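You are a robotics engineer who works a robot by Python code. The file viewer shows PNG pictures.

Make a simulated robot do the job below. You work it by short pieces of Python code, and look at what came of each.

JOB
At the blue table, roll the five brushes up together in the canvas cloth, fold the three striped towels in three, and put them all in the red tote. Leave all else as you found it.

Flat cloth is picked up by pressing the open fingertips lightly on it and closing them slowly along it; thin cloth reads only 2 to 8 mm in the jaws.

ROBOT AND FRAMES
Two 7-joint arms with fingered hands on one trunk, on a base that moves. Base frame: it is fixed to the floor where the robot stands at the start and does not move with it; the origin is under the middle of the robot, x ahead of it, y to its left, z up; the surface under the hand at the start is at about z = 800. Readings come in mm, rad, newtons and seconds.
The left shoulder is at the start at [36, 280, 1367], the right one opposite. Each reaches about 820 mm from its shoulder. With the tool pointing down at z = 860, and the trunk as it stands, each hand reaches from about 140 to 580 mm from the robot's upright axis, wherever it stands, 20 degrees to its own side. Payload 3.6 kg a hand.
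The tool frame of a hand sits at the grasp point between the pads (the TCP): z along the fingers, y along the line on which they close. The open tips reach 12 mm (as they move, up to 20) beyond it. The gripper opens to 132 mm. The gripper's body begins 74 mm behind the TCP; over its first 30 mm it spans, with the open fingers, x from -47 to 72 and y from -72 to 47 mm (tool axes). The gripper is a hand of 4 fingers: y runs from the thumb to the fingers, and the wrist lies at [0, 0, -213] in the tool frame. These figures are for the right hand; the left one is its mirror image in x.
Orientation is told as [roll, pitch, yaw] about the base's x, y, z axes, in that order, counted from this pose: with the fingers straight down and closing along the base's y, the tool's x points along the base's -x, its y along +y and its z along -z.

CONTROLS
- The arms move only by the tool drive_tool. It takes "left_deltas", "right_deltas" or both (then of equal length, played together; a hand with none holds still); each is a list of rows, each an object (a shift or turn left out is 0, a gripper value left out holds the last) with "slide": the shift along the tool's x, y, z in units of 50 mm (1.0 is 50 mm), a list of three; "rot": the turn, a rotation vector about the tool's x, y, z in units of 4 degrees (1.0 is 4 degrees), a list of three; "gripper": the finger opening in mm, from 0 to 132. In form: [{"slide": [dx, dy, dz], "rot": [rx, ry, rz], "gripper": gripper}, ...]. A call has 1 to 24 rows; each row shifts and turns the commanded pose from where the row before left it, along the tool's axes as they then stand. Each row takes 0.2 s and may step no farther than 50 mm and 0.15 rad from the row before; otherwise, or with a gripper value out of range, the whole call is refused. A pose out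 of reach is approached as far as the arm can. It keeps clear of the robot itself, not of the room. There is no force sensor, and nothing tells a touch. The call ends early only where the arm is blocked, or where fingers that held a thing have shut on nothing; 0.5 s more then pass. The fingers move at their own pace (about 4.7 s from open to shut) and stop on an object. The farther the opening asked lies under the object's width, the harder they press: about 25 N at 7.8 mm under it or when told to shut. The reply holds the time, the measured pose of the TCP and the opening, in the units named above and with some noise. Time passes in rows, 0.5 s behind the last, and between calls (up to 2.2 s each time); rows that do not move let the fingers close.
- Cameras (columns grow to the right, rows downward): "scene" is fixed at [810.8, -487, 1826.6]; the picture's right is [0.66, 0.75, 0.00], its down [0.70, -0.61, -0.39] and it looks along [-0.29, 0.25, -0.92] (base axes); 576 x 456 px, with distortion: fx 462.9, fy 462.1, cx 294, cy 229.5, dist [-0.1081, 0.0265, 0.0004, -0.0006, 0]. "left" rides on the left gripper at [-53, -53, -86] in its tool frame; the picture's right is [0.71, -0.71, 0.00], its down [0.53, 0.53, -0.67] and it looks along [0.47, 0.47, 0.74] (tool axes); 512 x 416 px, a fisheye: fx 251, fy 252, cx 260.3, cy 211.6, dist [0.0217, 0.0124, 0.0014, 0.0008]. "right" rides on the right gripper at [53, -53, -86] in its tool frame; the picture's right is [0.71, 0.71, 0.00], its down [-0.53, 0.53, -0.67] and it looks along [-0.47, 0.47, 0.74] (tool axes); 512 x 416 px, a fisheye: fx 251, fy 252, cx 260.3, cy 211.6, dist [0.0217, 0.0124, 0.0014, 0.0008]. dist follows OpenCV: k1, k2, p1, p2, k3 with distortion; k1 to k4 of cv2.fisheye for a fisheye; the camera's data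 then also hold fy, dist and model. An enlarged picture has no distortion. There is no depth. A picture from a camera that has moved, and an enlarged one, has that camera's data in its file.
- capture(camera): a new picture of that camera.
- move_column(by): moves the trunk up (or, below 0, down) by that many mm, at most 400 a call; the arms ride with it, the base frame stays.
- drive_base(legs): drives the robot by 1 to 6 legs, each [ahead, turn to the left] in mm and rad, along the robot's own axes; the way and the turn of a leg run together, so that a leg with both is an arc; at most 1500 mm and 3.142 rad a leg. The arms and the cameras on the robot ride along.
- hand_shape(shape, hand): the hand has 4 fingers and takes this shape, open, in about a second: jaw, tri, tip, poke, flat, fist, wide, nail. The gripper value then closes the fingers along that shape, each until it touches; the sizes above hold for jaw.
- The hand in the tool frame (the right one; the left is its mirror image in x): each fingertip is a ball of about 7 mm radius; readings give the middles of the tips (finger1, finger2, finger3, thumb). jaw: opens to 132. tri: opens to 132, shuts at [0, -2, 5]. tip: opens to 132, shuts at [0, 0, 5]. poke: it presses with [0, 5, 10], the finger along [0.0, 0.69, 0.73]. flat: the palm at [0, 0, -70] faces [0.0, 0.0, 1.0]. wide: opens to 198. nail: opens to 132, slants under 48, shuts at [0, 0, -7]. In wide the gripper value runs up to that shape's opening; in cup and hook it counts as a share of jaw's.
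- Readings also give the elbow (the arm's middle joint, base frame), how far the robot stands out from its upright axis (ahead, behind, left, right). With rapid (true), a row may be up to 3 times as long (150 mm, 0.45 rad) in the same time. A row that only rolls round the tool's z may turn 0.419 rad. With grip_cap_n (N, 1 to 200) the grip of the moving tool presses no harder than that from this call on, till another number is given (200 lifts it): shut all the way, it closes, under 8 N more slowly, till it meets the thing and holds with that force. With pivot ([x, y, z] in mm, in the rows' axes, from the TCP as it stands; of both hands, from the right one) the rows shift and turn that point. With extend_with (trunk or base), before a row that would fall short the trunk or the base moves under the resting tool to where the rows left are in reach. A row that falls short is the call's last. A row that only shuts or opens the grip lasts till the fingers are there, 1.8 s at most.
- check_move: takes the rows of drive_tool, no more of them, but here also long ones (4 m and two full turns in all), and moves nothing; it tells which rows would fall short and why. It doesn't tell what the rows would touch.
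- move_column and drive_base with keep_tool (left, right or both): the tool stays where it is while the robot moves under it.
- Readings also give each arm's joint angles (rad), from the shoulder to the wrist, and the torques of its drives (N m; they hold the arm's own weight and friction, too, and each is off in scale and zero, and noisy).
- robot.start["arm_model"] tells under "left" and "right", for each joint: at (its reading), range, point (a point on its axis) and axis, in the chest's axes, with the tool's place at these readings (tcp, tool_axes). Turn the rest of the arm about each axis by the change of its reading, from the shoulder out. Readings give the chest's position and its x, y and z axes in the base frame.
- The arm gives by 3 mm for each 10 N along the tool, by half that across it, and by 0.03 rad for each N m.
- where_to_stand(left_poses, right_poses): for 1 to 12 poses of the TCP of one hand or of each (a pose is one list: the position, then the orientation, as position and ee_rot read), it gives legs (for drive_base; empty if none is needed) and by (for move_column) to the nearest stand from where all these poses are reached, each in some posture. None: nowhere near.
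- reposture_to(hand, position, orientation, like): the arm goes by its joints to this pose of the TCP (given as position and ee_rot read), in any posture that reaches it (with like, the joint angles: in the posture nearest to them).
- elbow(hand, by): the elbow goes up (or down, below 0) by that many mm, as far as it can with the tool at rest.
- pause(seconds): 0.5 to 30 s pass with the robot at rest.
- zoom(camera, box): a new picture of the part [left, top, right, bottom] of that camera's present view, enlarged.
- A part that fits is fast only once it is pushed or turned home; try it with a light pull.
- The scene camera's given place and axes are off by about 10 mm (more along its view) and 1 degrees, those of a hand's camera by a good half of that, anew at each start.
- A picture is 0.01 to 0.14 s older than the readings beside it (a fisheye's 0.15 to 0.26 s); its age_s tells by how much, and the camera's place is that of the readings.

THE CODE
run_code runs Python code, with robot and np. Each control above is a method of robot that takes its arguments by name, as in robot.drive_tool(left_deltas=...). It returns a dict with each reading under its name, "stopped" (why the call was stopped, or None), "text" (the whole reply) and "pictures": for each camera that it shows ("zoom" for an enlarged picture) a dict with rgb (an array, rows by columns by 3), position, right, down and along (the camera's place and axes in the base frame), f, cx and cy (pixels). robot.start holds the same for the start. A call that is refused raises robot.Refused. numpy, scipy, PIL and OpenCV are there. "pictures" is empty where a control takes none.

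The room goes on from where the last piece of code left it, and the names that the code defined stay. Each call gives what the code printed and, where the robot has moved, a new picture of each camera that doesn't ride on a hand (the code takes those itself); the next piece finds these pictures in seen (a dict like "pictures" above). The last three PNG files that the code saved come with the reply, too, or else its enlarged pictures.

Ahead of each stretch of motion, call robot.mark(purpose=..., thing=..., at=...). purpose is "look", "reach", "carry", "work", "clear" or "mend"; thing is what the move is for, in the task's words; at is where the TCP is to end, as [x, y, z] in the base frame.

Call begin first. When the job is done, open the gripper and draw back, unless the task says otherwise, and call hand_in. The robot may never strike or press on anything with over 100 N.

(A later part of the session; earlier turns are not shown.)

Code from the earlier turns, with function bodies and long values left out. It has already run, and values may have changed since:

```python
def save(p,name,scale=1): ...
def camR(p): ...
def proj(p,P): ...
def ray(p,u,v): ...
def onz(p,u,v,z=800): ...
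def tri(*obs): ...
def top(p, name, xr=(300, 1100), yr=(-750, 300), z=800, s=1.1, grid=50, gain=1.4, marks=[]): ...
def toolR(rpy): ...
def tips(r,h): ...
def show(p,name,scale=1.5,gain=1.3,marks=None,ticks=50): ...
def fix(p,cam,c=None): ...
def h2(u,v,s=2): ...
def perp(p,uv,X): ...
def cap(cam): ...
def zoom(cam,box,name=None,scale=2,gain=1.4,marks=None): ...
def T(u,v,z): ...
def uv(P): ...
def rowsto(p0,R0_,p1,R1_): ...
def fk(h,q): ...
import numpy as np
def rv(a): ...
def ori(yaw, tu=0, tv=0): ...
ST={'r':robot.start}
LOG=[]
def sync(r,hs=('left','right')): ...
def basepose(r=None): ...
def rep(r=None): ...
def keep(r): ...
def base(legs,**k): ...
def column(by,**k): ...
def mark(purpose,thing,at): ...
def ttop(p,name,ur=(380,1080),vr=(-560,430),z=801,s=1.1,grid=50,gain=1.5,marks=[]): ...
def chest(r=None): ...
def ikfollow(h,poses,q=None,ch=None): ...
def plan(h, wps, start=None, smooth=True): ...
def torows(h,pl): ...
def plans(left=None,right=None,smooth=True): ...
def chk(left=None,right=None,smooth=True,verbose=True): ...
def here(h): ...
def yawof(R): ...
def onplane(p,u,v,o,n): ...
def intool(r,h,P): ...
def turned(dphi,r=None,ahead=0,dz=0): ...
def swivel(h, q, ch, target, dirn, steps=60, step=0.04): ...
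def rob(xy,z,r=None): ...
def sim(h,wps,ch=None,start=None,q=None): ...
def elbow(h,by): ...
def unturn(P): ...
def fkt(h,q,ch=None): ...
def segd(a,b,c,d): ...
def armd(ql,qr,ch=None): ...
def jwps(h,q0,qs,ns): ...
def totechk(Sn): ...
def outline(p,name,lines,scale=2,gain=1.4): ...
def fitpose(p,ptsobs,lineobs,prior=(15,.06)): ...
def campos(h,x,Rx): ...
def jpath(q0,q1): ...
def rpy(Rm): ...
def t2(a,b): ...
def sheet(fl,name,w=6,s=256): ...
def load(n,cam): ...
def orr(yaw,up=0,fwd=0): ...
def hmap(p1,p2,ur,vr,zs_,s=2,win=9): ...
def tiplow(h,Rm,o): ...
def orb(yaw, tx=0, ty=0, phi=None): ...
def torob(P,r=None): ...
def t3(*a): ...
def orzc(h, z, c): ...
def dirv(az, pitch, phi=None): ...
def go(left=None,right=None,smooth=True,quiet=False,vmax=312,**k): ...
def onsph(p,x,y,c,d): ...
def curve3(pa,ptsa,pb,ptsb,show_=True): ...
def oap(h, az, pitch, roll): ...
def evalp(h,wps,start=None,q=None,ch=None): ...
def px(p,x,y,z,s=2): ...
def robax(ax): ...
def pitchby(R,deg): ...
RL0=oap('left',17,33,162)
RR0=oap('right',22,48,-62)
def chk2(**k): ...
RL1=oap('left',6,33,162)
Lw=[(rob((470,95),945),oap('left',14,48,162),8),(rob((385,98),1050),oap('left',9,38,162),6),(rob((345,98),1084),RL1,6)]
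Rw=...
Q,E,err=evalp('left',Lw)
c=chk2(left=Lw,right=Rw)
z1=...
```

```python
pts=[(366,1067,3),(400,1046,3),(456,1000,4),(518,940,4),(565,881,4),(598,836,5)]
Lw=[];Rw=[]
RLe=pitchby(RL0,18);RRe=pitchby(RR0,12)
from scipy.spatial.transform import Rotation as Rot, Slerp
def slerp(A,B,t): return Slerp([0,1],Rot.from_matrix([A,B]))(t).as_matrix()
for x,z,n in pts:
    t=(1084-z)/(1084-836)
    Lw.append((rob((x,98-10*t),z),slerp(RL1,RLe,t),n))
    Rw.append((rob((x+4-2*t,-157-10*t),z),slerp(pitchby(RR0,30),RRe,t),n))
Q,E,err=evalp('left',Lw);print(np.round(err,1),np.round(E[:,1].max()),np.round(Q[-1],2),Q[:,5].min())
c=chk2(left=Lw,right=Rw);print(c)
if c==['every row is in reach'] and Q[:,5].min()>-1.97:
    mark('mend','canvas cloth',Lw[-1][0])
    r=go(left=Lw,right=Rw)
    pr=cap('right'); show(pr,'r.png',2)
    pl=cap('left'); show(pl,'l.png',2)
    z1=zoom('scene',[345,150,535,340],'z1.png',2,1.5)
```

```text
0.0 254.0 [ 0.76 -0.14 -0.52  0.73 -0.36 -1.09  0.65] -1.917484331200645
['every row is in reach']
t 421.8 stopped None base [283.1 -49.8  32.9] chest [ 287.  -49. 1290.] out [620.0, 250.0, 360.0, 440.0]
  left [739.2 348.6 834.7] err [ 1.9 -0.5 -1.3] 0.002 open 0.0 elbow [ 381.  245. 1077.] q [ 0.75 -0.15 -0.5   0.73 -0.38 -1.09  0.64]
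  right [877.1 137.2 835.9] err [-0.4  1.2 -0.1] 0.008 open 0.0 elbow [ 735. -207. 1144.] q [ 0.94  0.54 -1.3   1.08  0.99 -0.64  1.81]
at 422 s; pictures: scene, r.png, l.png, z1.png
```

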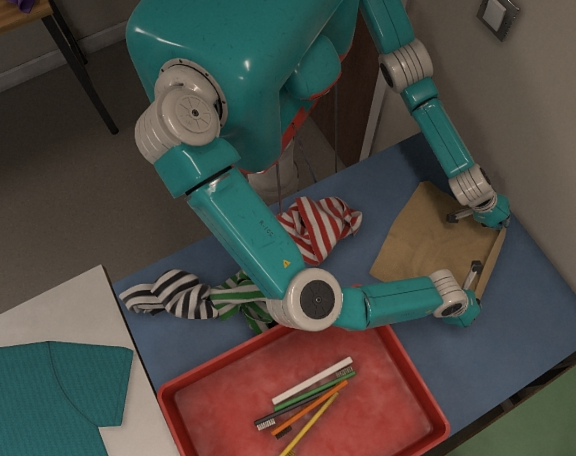

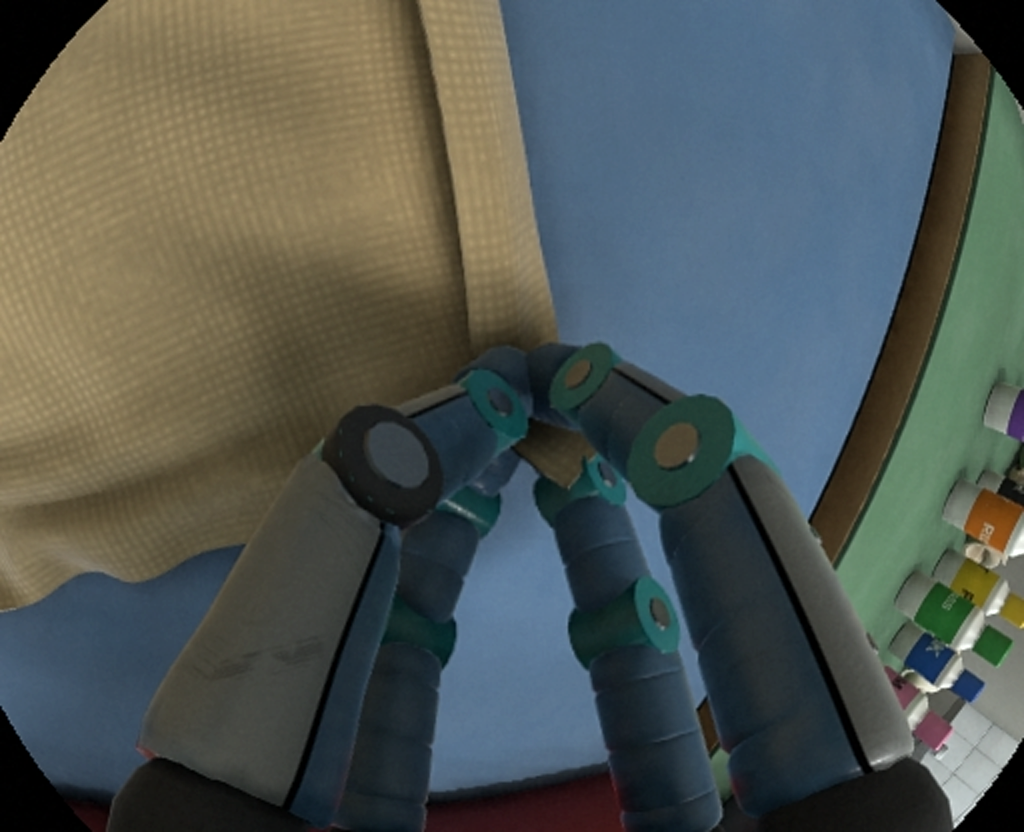

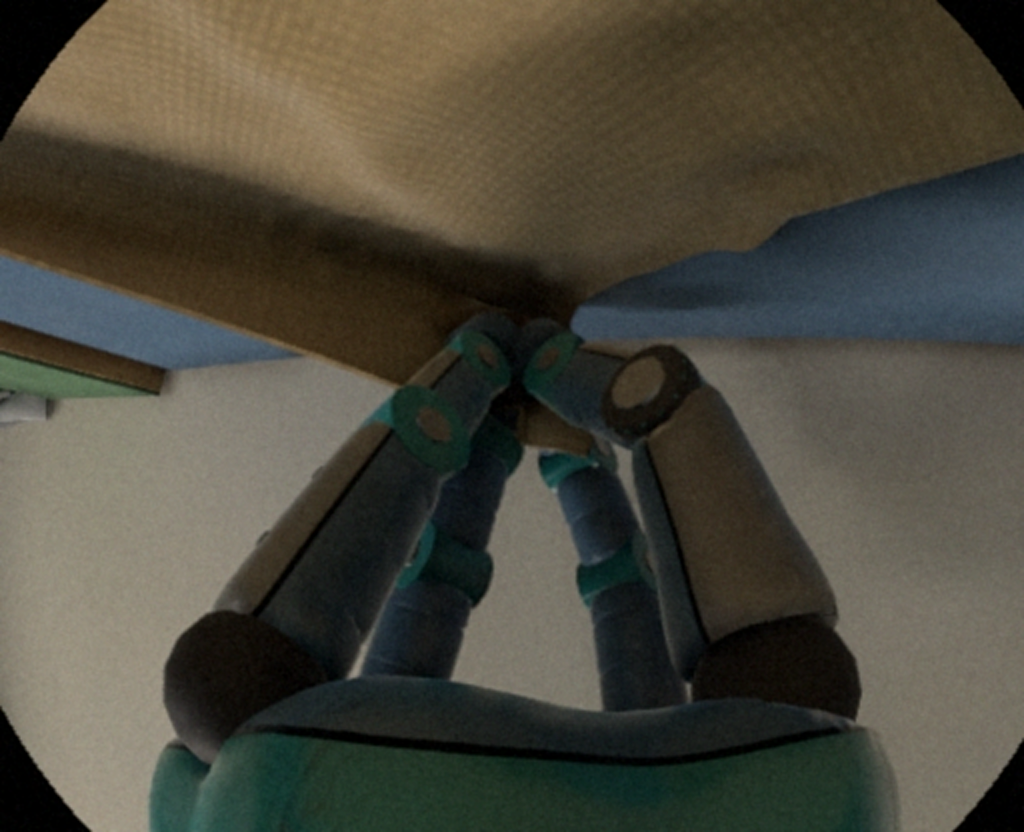

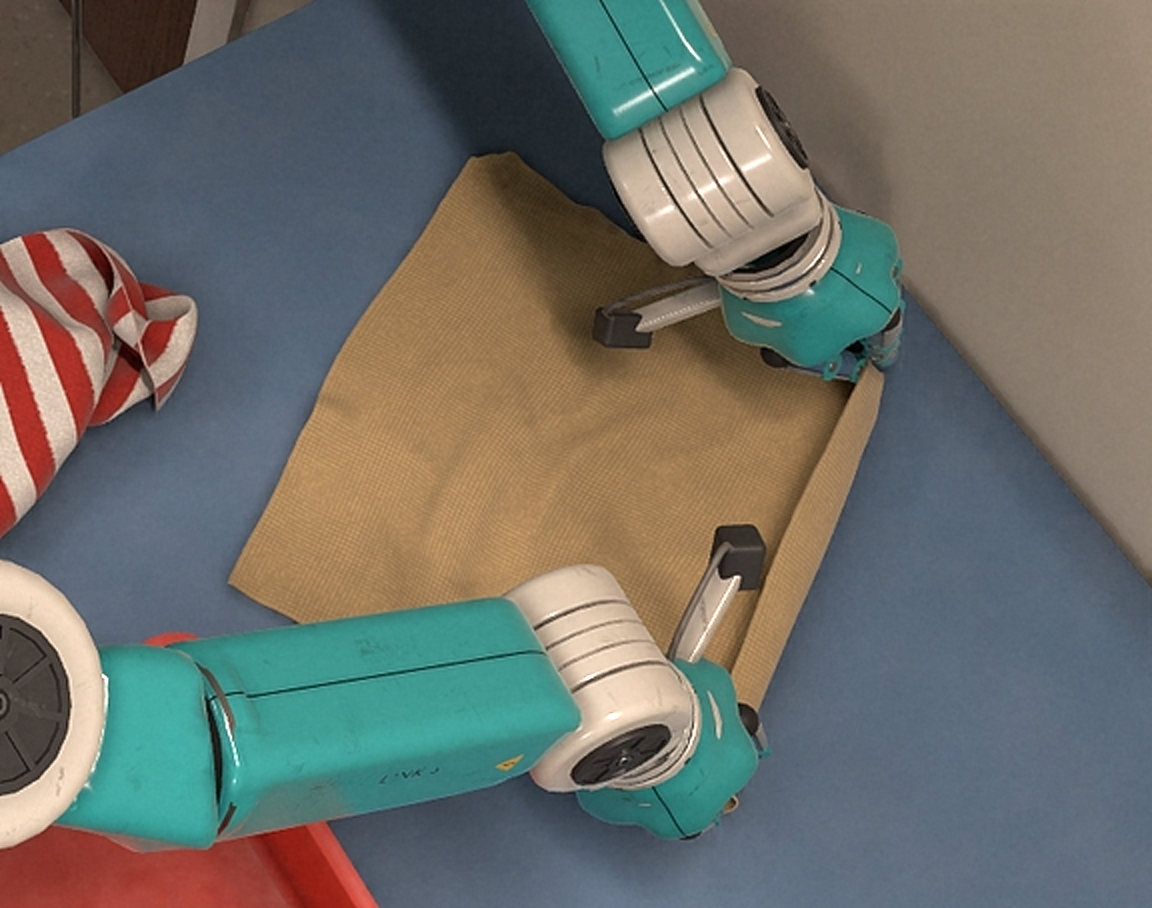

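```python
for x,y in [(470,157),(410,250),(340,350),(290,460),(230,582),(515,153),(640,240),(300,622)]:
    print(np.round(torob(px(z1,x,y,803))))
Lw=[(None,None,1,32),(rob((620,86),848),pitchby(RL0,12),3),(rob((622,84),895),pitchby(RL0,12),3)]
Rw=[(None,None,1,32),(rob((622,-169),848),pitchby(RR0,10),3),(rob((624,-175),895),pitchby(RR0,10),3)]
c=chk2(left=Lw,right=Rw);print(c)
if c==['every row is in reach']:
    mark('clear','canvas cloth',Lw[-1][0])
    r=go(left=Lw,right=Rw)
    pr=cap('right'); show(pr,'r.png',2)
    pl=cap('left'); show(pl,'l.png',2)
    z1=zoom('scene',[345,150,535,340],'z1.png',2,1.5)
```

```text
[381. 113. 803.]
[374.  45. 803.]
[364. -28. 803.]
[367. -97. 803.]
[ 367. -172.  803.]
[402. 127. 803.]
[481. 109. 803.]
[ 407. -175.  803.]
['every row is in reach']
t 425.1 stopped None base [283.1 -49.8  32.9] chest [ 288.  -49. 1290.] out [650.0, 250.0, 350.0, 460.0]
  left [761.4 358.1 894.3] err [ 1.7 -0.6 -0.7] 0.004 open 31.3 elbow [ 382.  258. 1081.] q [ 0.78 -0.1  -0.54  0.89 -0.37 -1.18  0.64]
  right [902.4 143.9 894.2] err [ 0.4  1.6 -0.8] 0.004 open 33.1 elbow [ 753. -213. 1176.] q [ 1.02  0.62 -1.28  1.16  1.05 -0.7   1.8 ]
at 425 s; pictures: scene, r.png, l.png, z1.png
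```

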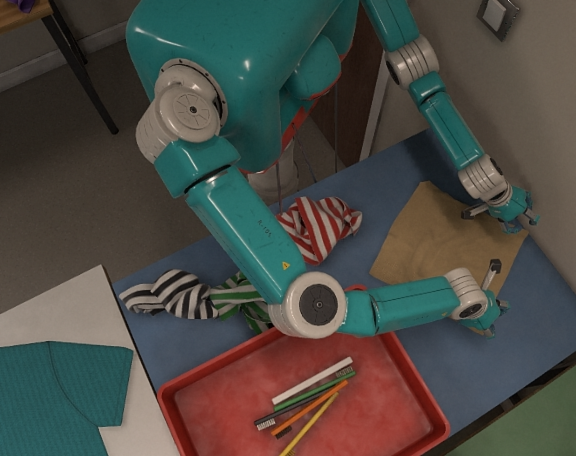

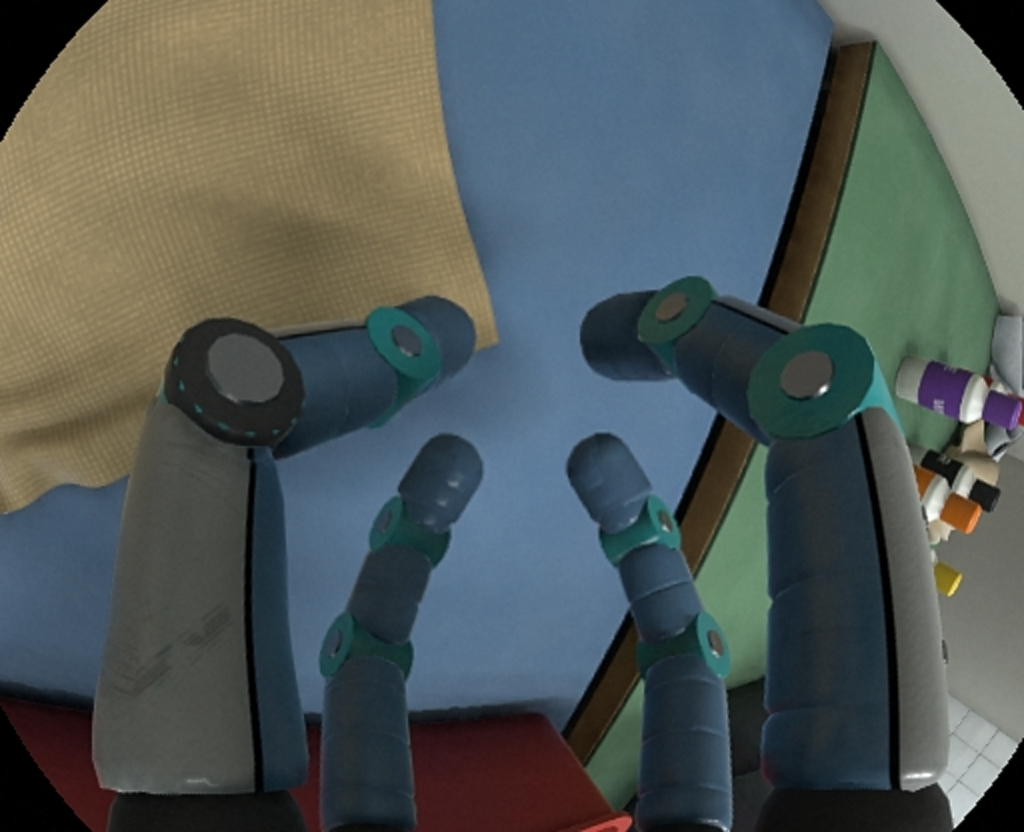

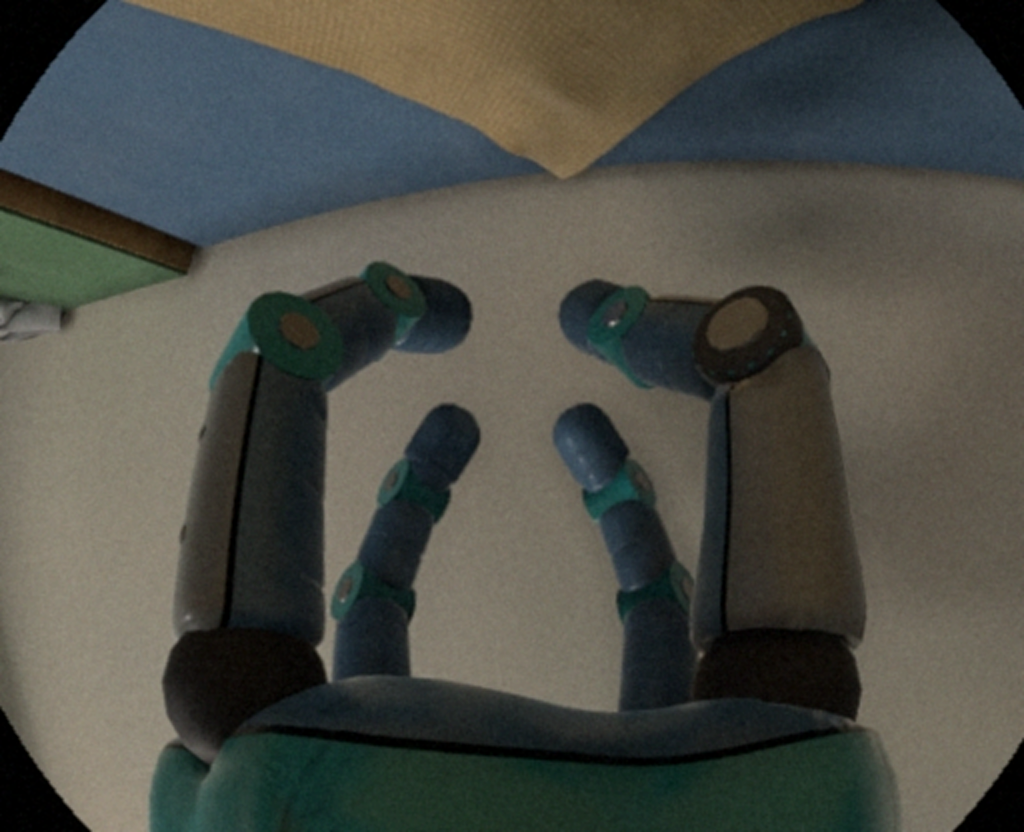

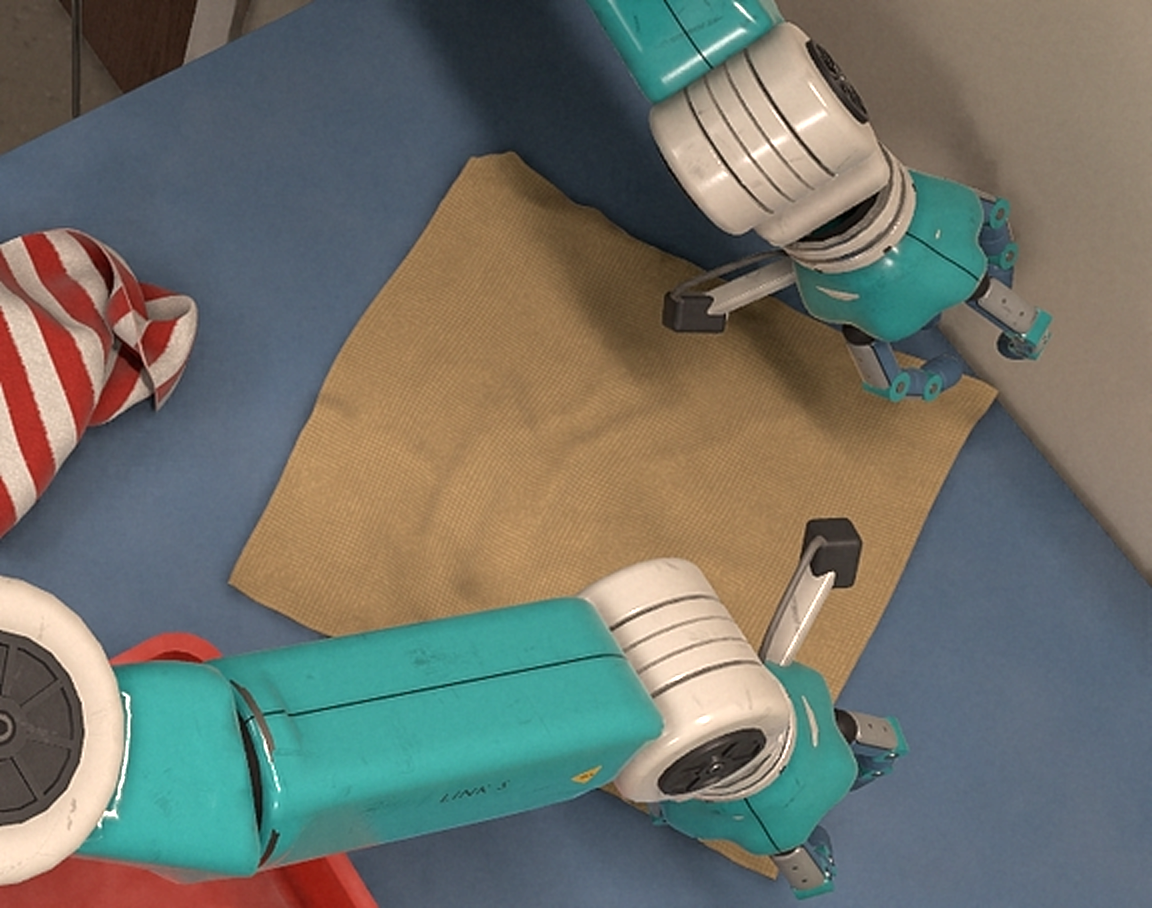

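```python
dY=np.array([np.cos(np.radians(107.7)),np.sin(np.radians(107.7))])
Ymid=np.array([880.9,-197.3])-dY*95;print(Ymid)
Lw=[(rob((520,40),905),None,5),(rob((415,-25),860),orb(225),11,60)]
Lw[0]=(rob((520,40),905),slerp(pitchby(RL0,12),orb(225),.45),6,45)
Rw=[((900,20,965),slerp(pitchby(RR0,10),ori(242.7),.4),6),((905,-200,955),ori(242.7),7),((*Ymid,880),ori(242.7),4,30)]
for h,w in (('left',Lw),('right',Rw)):
    Q,E,err=evalp(h,w);print(h,np.round(err,1),np.round(E[:,1].max()),np.round(Q[-1],2),Q[:,5].min())
c=chk2(left=Lw,right=Rw);print(c)
w=Lw+[(rob((415,-25),812),None,3),(rob((350,-22),812),None,5),(rob((345,20),860),None,4),(rob((335,98),880),orb(135),12)]
Q,E,err=evalp('left',w);print(np.round(err,1),np.round(E[:,1].max()),np.round(Q[-1],2),Q[:,5].min(),np.round(E[-1]))
w=Lw+[(rob((415,-25),812),None,3),(rob((350,-22),812),None,5),(rob((345,20),860),None,4),(rob((335,98),880),orb(225),12)]
Q,E,err=evalp('left',w);print(np.round(err,1),np.round(E[:,1].max()),np.round(Q[-1],2),Q[:,5].min(),np.round(E[-1]))
```

```text
[ 909.783 -287.803]
left 0.0 258.0 [ 0.62 -0.24 -0.54  1.14  0.16 -1.73 -0.01] -1.746500707076131
right 0.1 -229.0 [ 0.75  1.38 -1.32  1.46  1.57 -0.96  1.29] -1.1691309005561101
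['every row is in reach']
0.0 349.0 [ 0.51  0.33 -0.88  1.86  0.62 -1.85 -1.23] -1.932618554379297 [ 261.  349. 1037.]
1.5 258.0 [ 0.26  0.05 -0.59  1.84  0.2  -2.01 -0.06] -2.00713 [241. 250. 995.]
at 425 s; pictures: scene
```

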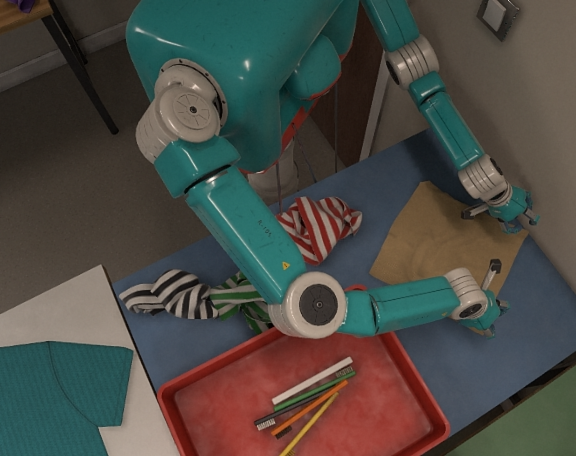

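```python
mark('reach','yellow brush',Rw[-1][0])
Lw[-1]=(rob((410,-25),845),orb(225),11,60)
r=go(left=Lw,right=Rw)
pr=cap('right'); 
A=np.array([880.9,-197.3]);
show(pr,'r.png',2,1.3,marks=[T(*A,818),T(*Ymid,818),T(*(A-190*dY),818)])
pl=cap('left'); show(pl,'l.png',2)
z1=zoom('scene',[345,150,535,340],'z1.png',2,1.5)
```

```text
t 429.7 stopped None base [283.1 -49.8  32.9] chest [ 287.  -49. 1290.] out [460.0, 250.0, 350.0, 630.0]
  left [643.2 152.2 844.5] err [ 2.4  0.2 -0.5] 0.008 open 59.6 elbow [ 367.  242. 1063.] q [ 0.7  -0.12 -0.76  1.12  0.42 -1.64  0.15]
  right [ 910.9 -285.8  879.1] err [ 1.1  2.  -0.9] 0.006 open 30.1 elbow [ 728. -438. 1259.] q [ 0.76  1.38 -1.32  1.45  1.57 -0.96  1.29]
at 430 s; pictures: scene, r.png, l.png, z1.png
```

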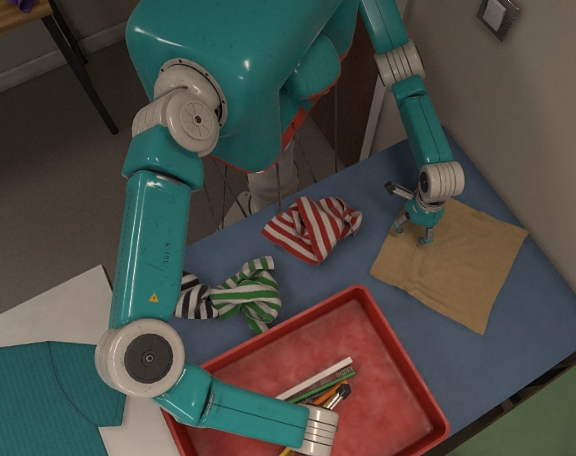

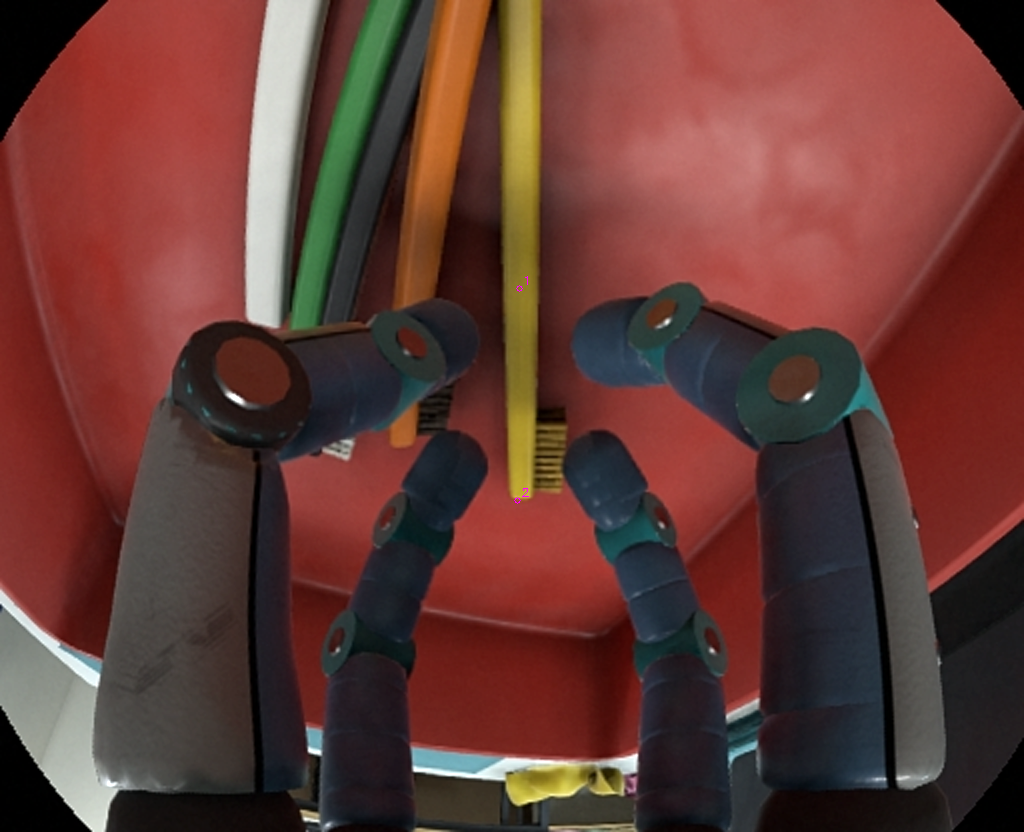

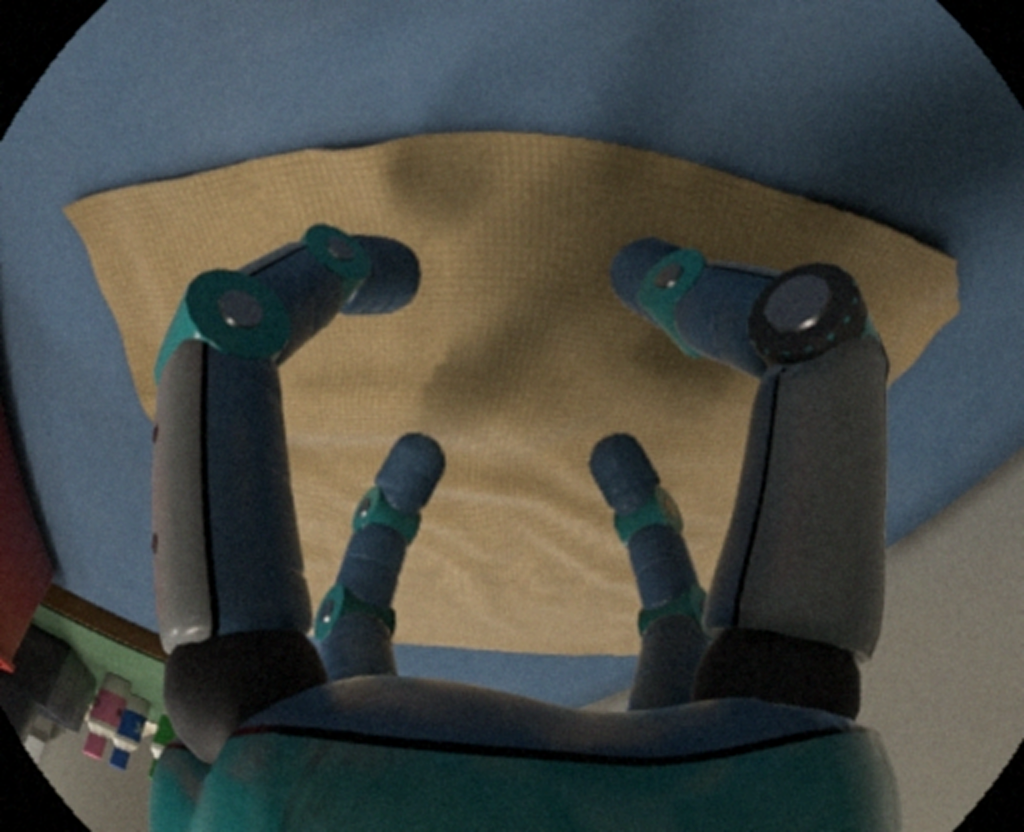

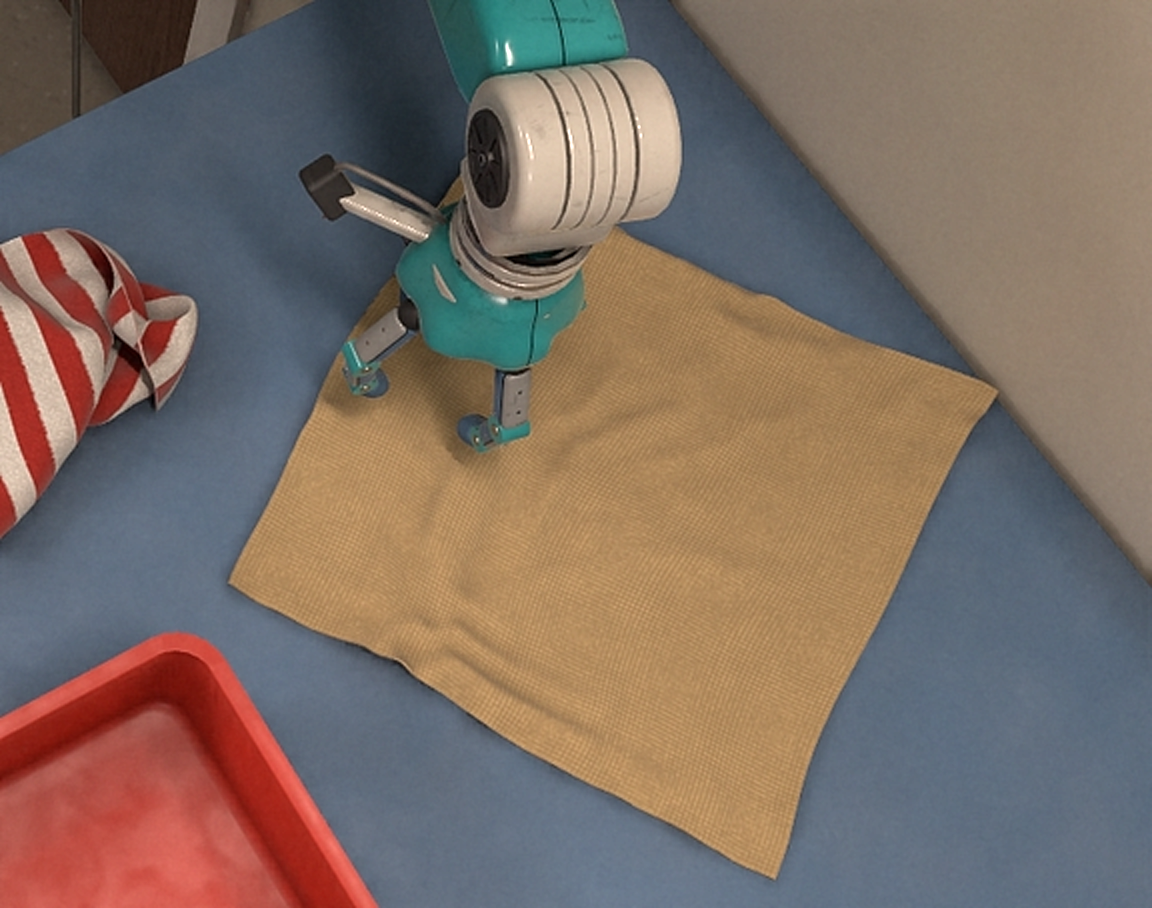

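```python
print(type(LOG),len(LOG)); print(type(LOG[0]))
for i,r in enumerate(LOG[:45]):
    try:
        print(i,r['time'],'L',np.round(uv(r['left_position'])),r['left_opening'],'R',np.round(uv(r['right_position'])),r['right_opening'],np.round(r['right_fingertips'][0][2],1))
    except Exception as e: print(i,str(r)[:200])
print(ST['r']['right_fingertips'],ST['r']['left_fingertips'])
```

```text
<class 'list'> 119
<class 'dict'>
0 2.4 L [412. -59. 986.] 131.9 R [ 298. -451.  988.] 131.9 5.7
1 5.4 L [ 605. -237.  985.] 131.9 R [ 375. -575.  988.] 131.9 5.7
2 8.3 L [ 448. -288.  976.] 50.2 R [ 634. -452.  980.] 115.0 5.3
3 10.3 L [ 448. -288.  857.] 50.2 R [ 634. -452.  862.] 115.0 5.3
4 11.9 L [ 447. -288.  813.] 50.2 R [ 645. -453.  814.] 114.8 5.3
5 20.9 L [ 446. -288.  811.] 20.7 R [ 647. -452.  817.] 45.4 5.2
6 22.9 L [ 446. -288.  811.] 20.3 R [ 629. -442.  826.] 46.1 5.4
7 24.3 L [ 446. -288.  811.] 20.3 R [ 623. -433.  815.] 47.0 5.4
8 26.6 L [ 446. -288.  811.] 20.2 R [ 623. -434.  814.] 24.3 3.8
9 27.8 L [ 447. -288.  858.] 20.3 R [ 623. -433.  860.] 23.6 3.8
10 31.1 L [ 605. -139.  890.] 20.3 R [ 598. -447.  929.] 22.9 3.8
11 32.9 L [ 605. -139.  890.] 20.9 R [ 598. -447.  929.] 22.9 3.8
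12 40.2 L [587.  92. 890.] 20.3 R [ 782. -145.  929.] 23.0 3.8
13 41.5 L [668.  70. 872.] 20.3 R [ 782. -145.  929.] 23.0 3.8
14 43.9 L [561. 240. 872.] 20.3 R [765. 107. 929.] 23.0 3.8
15 45.0 L [558. 240. 835.] 20.5 R [765. 106. 929.] 23.0 3.8
16 46.3 L [561. 237. 812.] 20.9 R [764. 107. 929.] 23.0 3.8
17 48.0 L [560. 237. 851.] 32.9 R [764. 107. 929.] 23.0 3.8
18 53.2 L [ 676.  274. 1323.] 42.3 R [591. 212. 844.] 23.0 4.1
19 54.8 L [ 676.  274. 1323.] 42.3 R [592. 209. 816.] 23.0 4.1
20 56.3 L [ 676.  274. 1323.] 42.3 R [592. 209. 816.] 32.0 4.7
21 57.2 L [ 676.  274. 1323.] 42.3 R [592. 208. 848.] 29.7 4.8
22 59.6 L [ 676.  274. 1323.] 42.3 R [668.  -9. 840.] 41.9 4.6
23 60.9 L [ 675.  274. 1323.] 42.3 R [670. -10. 815.] 42.5 4.6
24 62.6 L [ 676.  274. 1323.] 42.3 R [671. -11. 814.] 23.0 4.4
25 63.4 L [ 676.  274. 1323.] 42.3 R [665.  -4. 850.] 22.7 4.4
26 66.4 L [ 676.  275. 1323.] 42.3 R [578. 194. 850.] 22.7 4.4
27 67.7 L [ 676.  274. 1323.] 42.3 R [577. 211. 825.] 22.3 4.4
28 69.1 L [ 676.  274. 1323.] 42.3 R [577. 210. 825.] 30.1 4.4
29 72.7 L [ 676.  274. 1323.] 42.3 R [625. -33. 858.] 41.8 5.4
30 73.9 L [ 676.  274. 1323.] 42.3 R [627. -27. 814.] 41.9 5.4
31 74.6 L [ 676.  274. 1323.] 42.3 R [627. -28. 813.] 31.3 2.1
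32 76.3 L [ 676.  274. 1323.] 42.3 R [637. -16. 879.] 28.8 3.1
33 77.8 L [ 675.  274. 1324.] 42.3 R [637. -24. 819.] 27.7 2.1
34 79.1 L [ 676.  274. 1323.] 42.3 R [637. -24. 817.] 44.5 4.5
35 80.0 L [ 676.  274. 1323.] 42.3 R [635. -53. 825.] 44.3 4.5
36 80.8 L [ 675.  274. 1324.] 42.3 R [639. -55. 815.] 44.6 4.8
37 82.7 L [ 675.  274. 1324.] 42.3 R [638. -55. 814.] 23.6 4.2
38 83.9 L [ 676.  274. 1323.] 42.3 R [639. -46. 874.] 22.9 5.0
39 87.5 L [ 676.  274. 1323.] 42.3 R [568. 216. 836.] 22.5 3.5
40 88.9 L [ 676.  275. 1323.] 42.3 R [568. 216. 837.] 30.2 5.1
41 89.7 L [ 676.  275. 1323.] 42.3 R [568. 214. 871.] 32.4 5.0
42 94.3 L [ 676.  274. 1323.] 42.3 R [876.  25. 864.] 128.7 6.0
43 96.0 L [ 676.  275. 1323.] 42.3 R [878.   9. 817.] 128.5 6.0
44 98.4 L [ 676.  274. 1323.] 42.3 R [878.   8. 817.] 48.2 4.8
[[20.7, 0.4, 5.3], [0.1, 22.5, 4.7], [-20.6, 0.1, 4.2], [0.6, -21.5, 4.5]] [[-37.0, 0.2, 5.1], [0.0, 37.5, 5.4], [36.7, 0.4, 4.9], [0.4, -37.0, 4.7]]
at 430 s; pictures: none, as the robot has not moved
```

```python
Yg=(Ymid[0]-1,Ymid[1]-.5,819.5)
mark('reach','yellow brush',Yg)
r=go(left=[(rob((410,-25),811),None,5)],right=[(Yg,None,5)])
r=go(right=[(None,None,1,0)],grip_cap_n=10)
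print(r['right_fingertips'],r['right_joint torques'],r['left_joint torques'])
pr=cap('right');show(pr,'r.png',2)
```

```text
t 431.1 stopped None base [283.1 -49.8  32.9] chest [ 287.  -49. 1290.] out [460.0, 250.0, 350.0, 620.0]
  left [643.3 151.5 812.9] err [ 2.4 -0.5  1.9] 0.008 open 59.8 elbow [ 369.  243. 1066.] q [ 0.72 -0.12 -0.83  1.01  0.47 -1.52  0.16]
  right [ 909.3 -286.6  819.9] err [0.5 1.7 0.4] 0.004 open 30.2 elbow [ 730. -420. 1219.] q [ 0.69  1.25 -1.34  1.3   1.55 -0.88  1.24]
t 432.6 stopped None base [283.1 -49.8  32.9] chest [ 287.  -49. 1290.] out [460.0, 250.0, 350.0, 620.0]
  left [643.4 151.5 813. ] err [ 2.5 -0.5  2. ] 0.009 open 59.6 elbow [ 369.  243. 1066.] q [ 0.72 -0.12 -0.83  1.01  0.47 -1.52  0.16]
  right [ 908.6 -286.6  819.1] err [-0.2  1.7 -0.4] 0.005 open 15.3 elbow [ 730. -420. 1218.] q [ 0.69  1.25 -1.34  1.3   1.55 -0.88  1.24]
[[14.0, -0.4, 4.6], [-0.1, 14.5, 4.1], [-12.0, 0.2, 4.0], [0.2, -11.8, 3.5]] [8.11, 7.67, 4.6, -0.61, 0.08, -0.16, 0.07] [8.1, -2.23, 1.79, 3.14, 0.12, -0.11, 0.1]
at 433 s; pictures: scene, r.png
```

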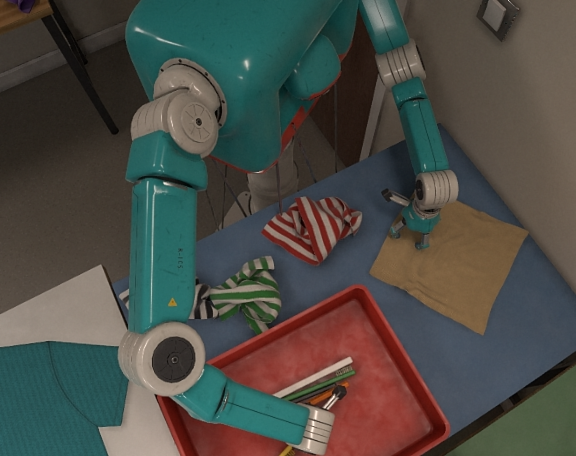

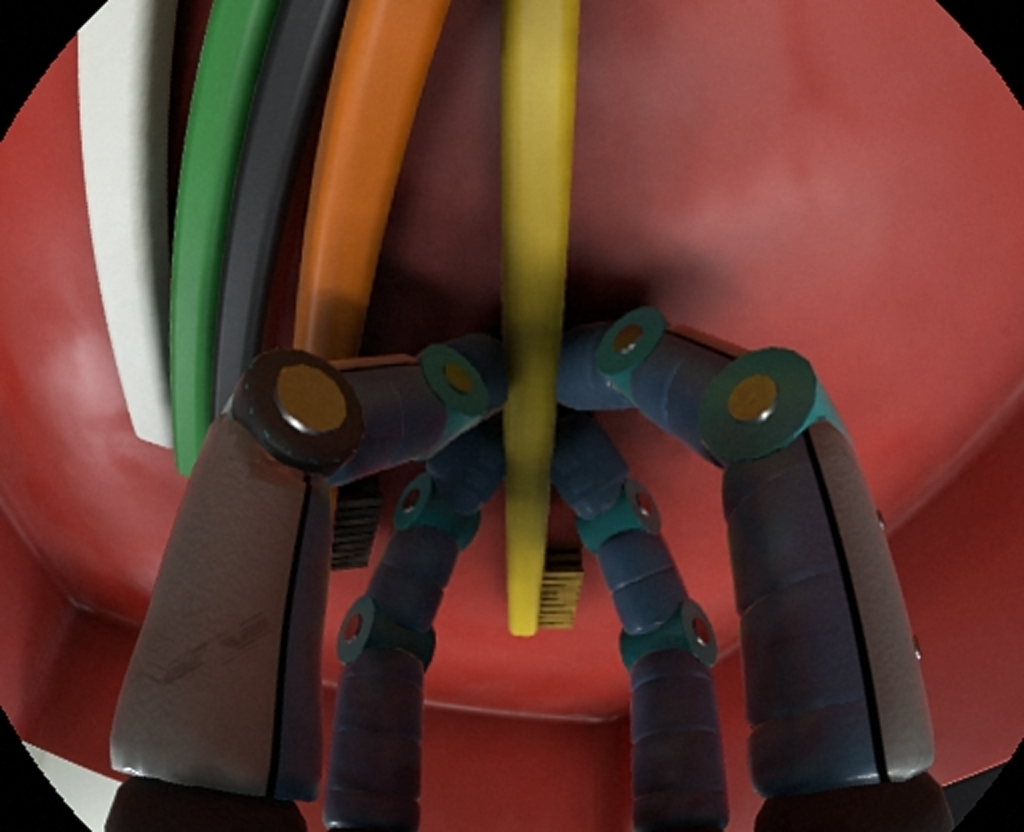

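```python
Lw=[(rob((353,-22),811),None,7),(rob((350,-15),845),None,3),(rob((335,105),850),pitchby(orb(225),-15),14,44)]
Rw=[((Yg[0]+5,Yg[1],835),None,3),((900,-265,945),None,5),((860,-170,945),ori(160),8),(rob((490,-130),935),ori(85),8)]
for h,w in (('left',Lw),('right',Rw)):
    Q,E,err=evalp(h,w);print(h,np.round(err,1),np.round(E[:,1].max()),np.round(Q[-1],2),Q[:,5].min())
print(np.round(torob(T(*Lw[-1][0])+pitchby(orb(225),-15)[:,2]*-213)))
c=chk2(left=Lw,right=Rw);print(c)
```

```text
left 0.0 334.0 [ 0.35  0.36 -0.96  1.94  0.26 -1.69  0.32] -1.747811651913084
right 175.7 -34.0 [ 0.93 -0.4   0.9   1.46 -0.97 -1.78  3.  ] -2.00713
[ 280.  105. 1056.]
['right hand would fall short: row 18, 19, 20, 21, 22, 23, 24 (row 18: joint 6, 7 at its end (1 is at the shoulder); short by 17.0 mm and 0.105 rad; another posture of the arm reaches the last pose; with extend_with the robot looks for a place from which the rows are in reach)']
at 433 s; pictures: scene
```

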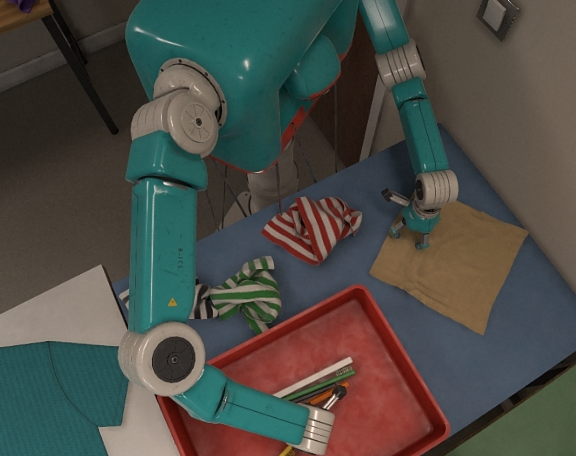

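```python
Rw=[((Yg[0]+5,Yg[1],835),None,3),((900,-265,945),None,5),((860,-170,945),ori(335),8),(rob((490,-130),935),ori(70),8)]
Q,E,err=evalp('right',Rw);print(np.round(err,1),np.round(Q[-1],2),np.round(E[-1]))
def rollby(R,deg): return rv(robax([1,0,0])*np.radians(deg))@R
for yaw,pi,ro,y in [(225,-15,0,95),(225,-10,10,95),(225,-15,15,95),(240,-10,0,95),(255,-10,0,95),(270,-10,0,95),(225,0,0,95),(315,-10,0,95)]:
    Rr=rollby(pitchby(orb(yaw),pi),ro)
    Lw=[(rob((353,-22),811),None,7),(rob((350,-15),845),None,3),(rob((335,y),845),Rr,14,44)]
    Q,E,err=evalp('left',Lw);print(yaw,pi,ro,np.round(err,1),np.round(E[:,1].max()),np.round(Q[-1],2),np.round(torob(T(*Lw[-1][0])+Rr[:,2]*-213)))
```

```text
0.1 [ 1.25  0.57 -1.43  1.4   1.39 -1.3  -1.13] [ 761. -170. 1230.]
225 -15 0 0.0 328.0 [ 0.36  0.33 -0.97  1.91  0.24 -1.68  0.33] [ 280.   95. 1051.]
225 -10 10 0.0 316.0 [ 0.45  0.24 -1.01  1.78  0.28 -1.86  0.33] [ 298.   59. 1052.]
225 -15 15 0.0 313.0 [ 0.48  0.23 -1.1   1.77  0.18 -1.89  0.38] [ 280.   42. 1044.]
240 -10 0 0.0 307.0 [ 0.32  0.26 -0.87  1.86  0.27 -1.74  0.48] [ 298.   95. 1055.]
255 -10 0 0.0 288.0 [ 0.27  0.21 -0.81  1.86  0.2  -1.76  0.66] [ 298.   95. 1055.]
270 -10 0 0.0 268.0 [ 0.22  0.16 -0.75  1.86  0.13 -1.77  0.84] [ 298.   95. 1055.]
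225 0 0 0.0 319.0 [ 0.41  0.26 -0.84  1.76  0.48 -1.8   0.22] [ 335.   95. 1058.]
315 -10 0 0.0 255.0 [ 0.08 -0.03 -0.59  1.85 -0.08 -1.78  1.37] [ 298.   95. 1055.]
at 433 s; pictures: none, as the robot has not moved
```

```python
Lw=[(rob((353,-22),811),None,7),(rob((350,-15),845),None,3),(rob((335,100),850),pitchby(orb(315),-10),14,44)]
c=chk2(left=Lw,right=Rw);print(c)
mark('carry','yellow brush',Rw[-1][0])
r=go(left=Lw,right=Rw)
pr=cap('right');show(pr,'r.png',2)
pl=cap('left');show(pl,'l.png',2)
z1=zoom('scene',[335,140,525,330],'z1.png',2,1.5)
```

```text
['every row is in reach']
Traceback (most recent call last):
  File "code163", line 4, in <module>
    r=go(left=Lw,right=Rw)
  File "code122", line 9, in go
    assert max(np.linalg.norm(d['slide']) for d in rows)<=lim and max(np.linalg.norm(d['rot'])*np.radians(4) for d in rows)<=.15*lim,'row too long '+h
           ^^^^^^^^^^^^^^^^^^^^^^^^^^^^^^^^^^^^^^^^^^^^^^^^^^^^^^^^^^^^^^^^^^^^^^^^^^^^^^^^^^^^^^^^^^^^^^^^^^^^^^^^^^^^^^^^^^^^^^^^^
AssertionError: row too long right
at 433 s; pictures: scene
```

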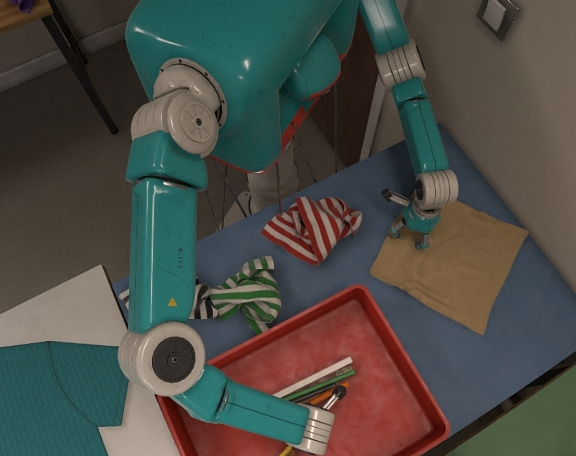

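```python
Rw=[((Yg[0]+5,Yg[1],835),None,3),((905,-275,925),None,4),((860,-150,945),ori(350),17)]
mark('carry','yellow brush',rob((460,-25),816))
r=go(left=Lw,right=Rw)
pr=cap('right');show(pr,'r.png',2)
pl=cap('left');show(pl,'l.png',2)
z1=zoom('scene',[335,140,525,330],'z1.png',2,1.5)
```

```text
t 438.0 stopped None base [283.1 -49.8  32.9] chest [ 287.  -49. 1290.] out [480.0, 250.0, 340.0, 610.0]
  left [512.2 215.7 849.2] err [ 2.2 -0.5 -0.8] 0.004 open 44.3 elbow [201. 202. 982.] q [ 0.08 -0.03 -0.57  1.87 -0.08 -1.8   1.36]
  right [ 861.4 -148.5  943.8] err [ 1.4  1.5 -1.2] 0.006 open 14.9 elbow [ 754. -393. 1270.] q [ 0.97  1.28 -1.31  1.74  1.44 -1.18 -0.13]
at 438 s; pictures: scene, r.png, l.png, z1.png
```

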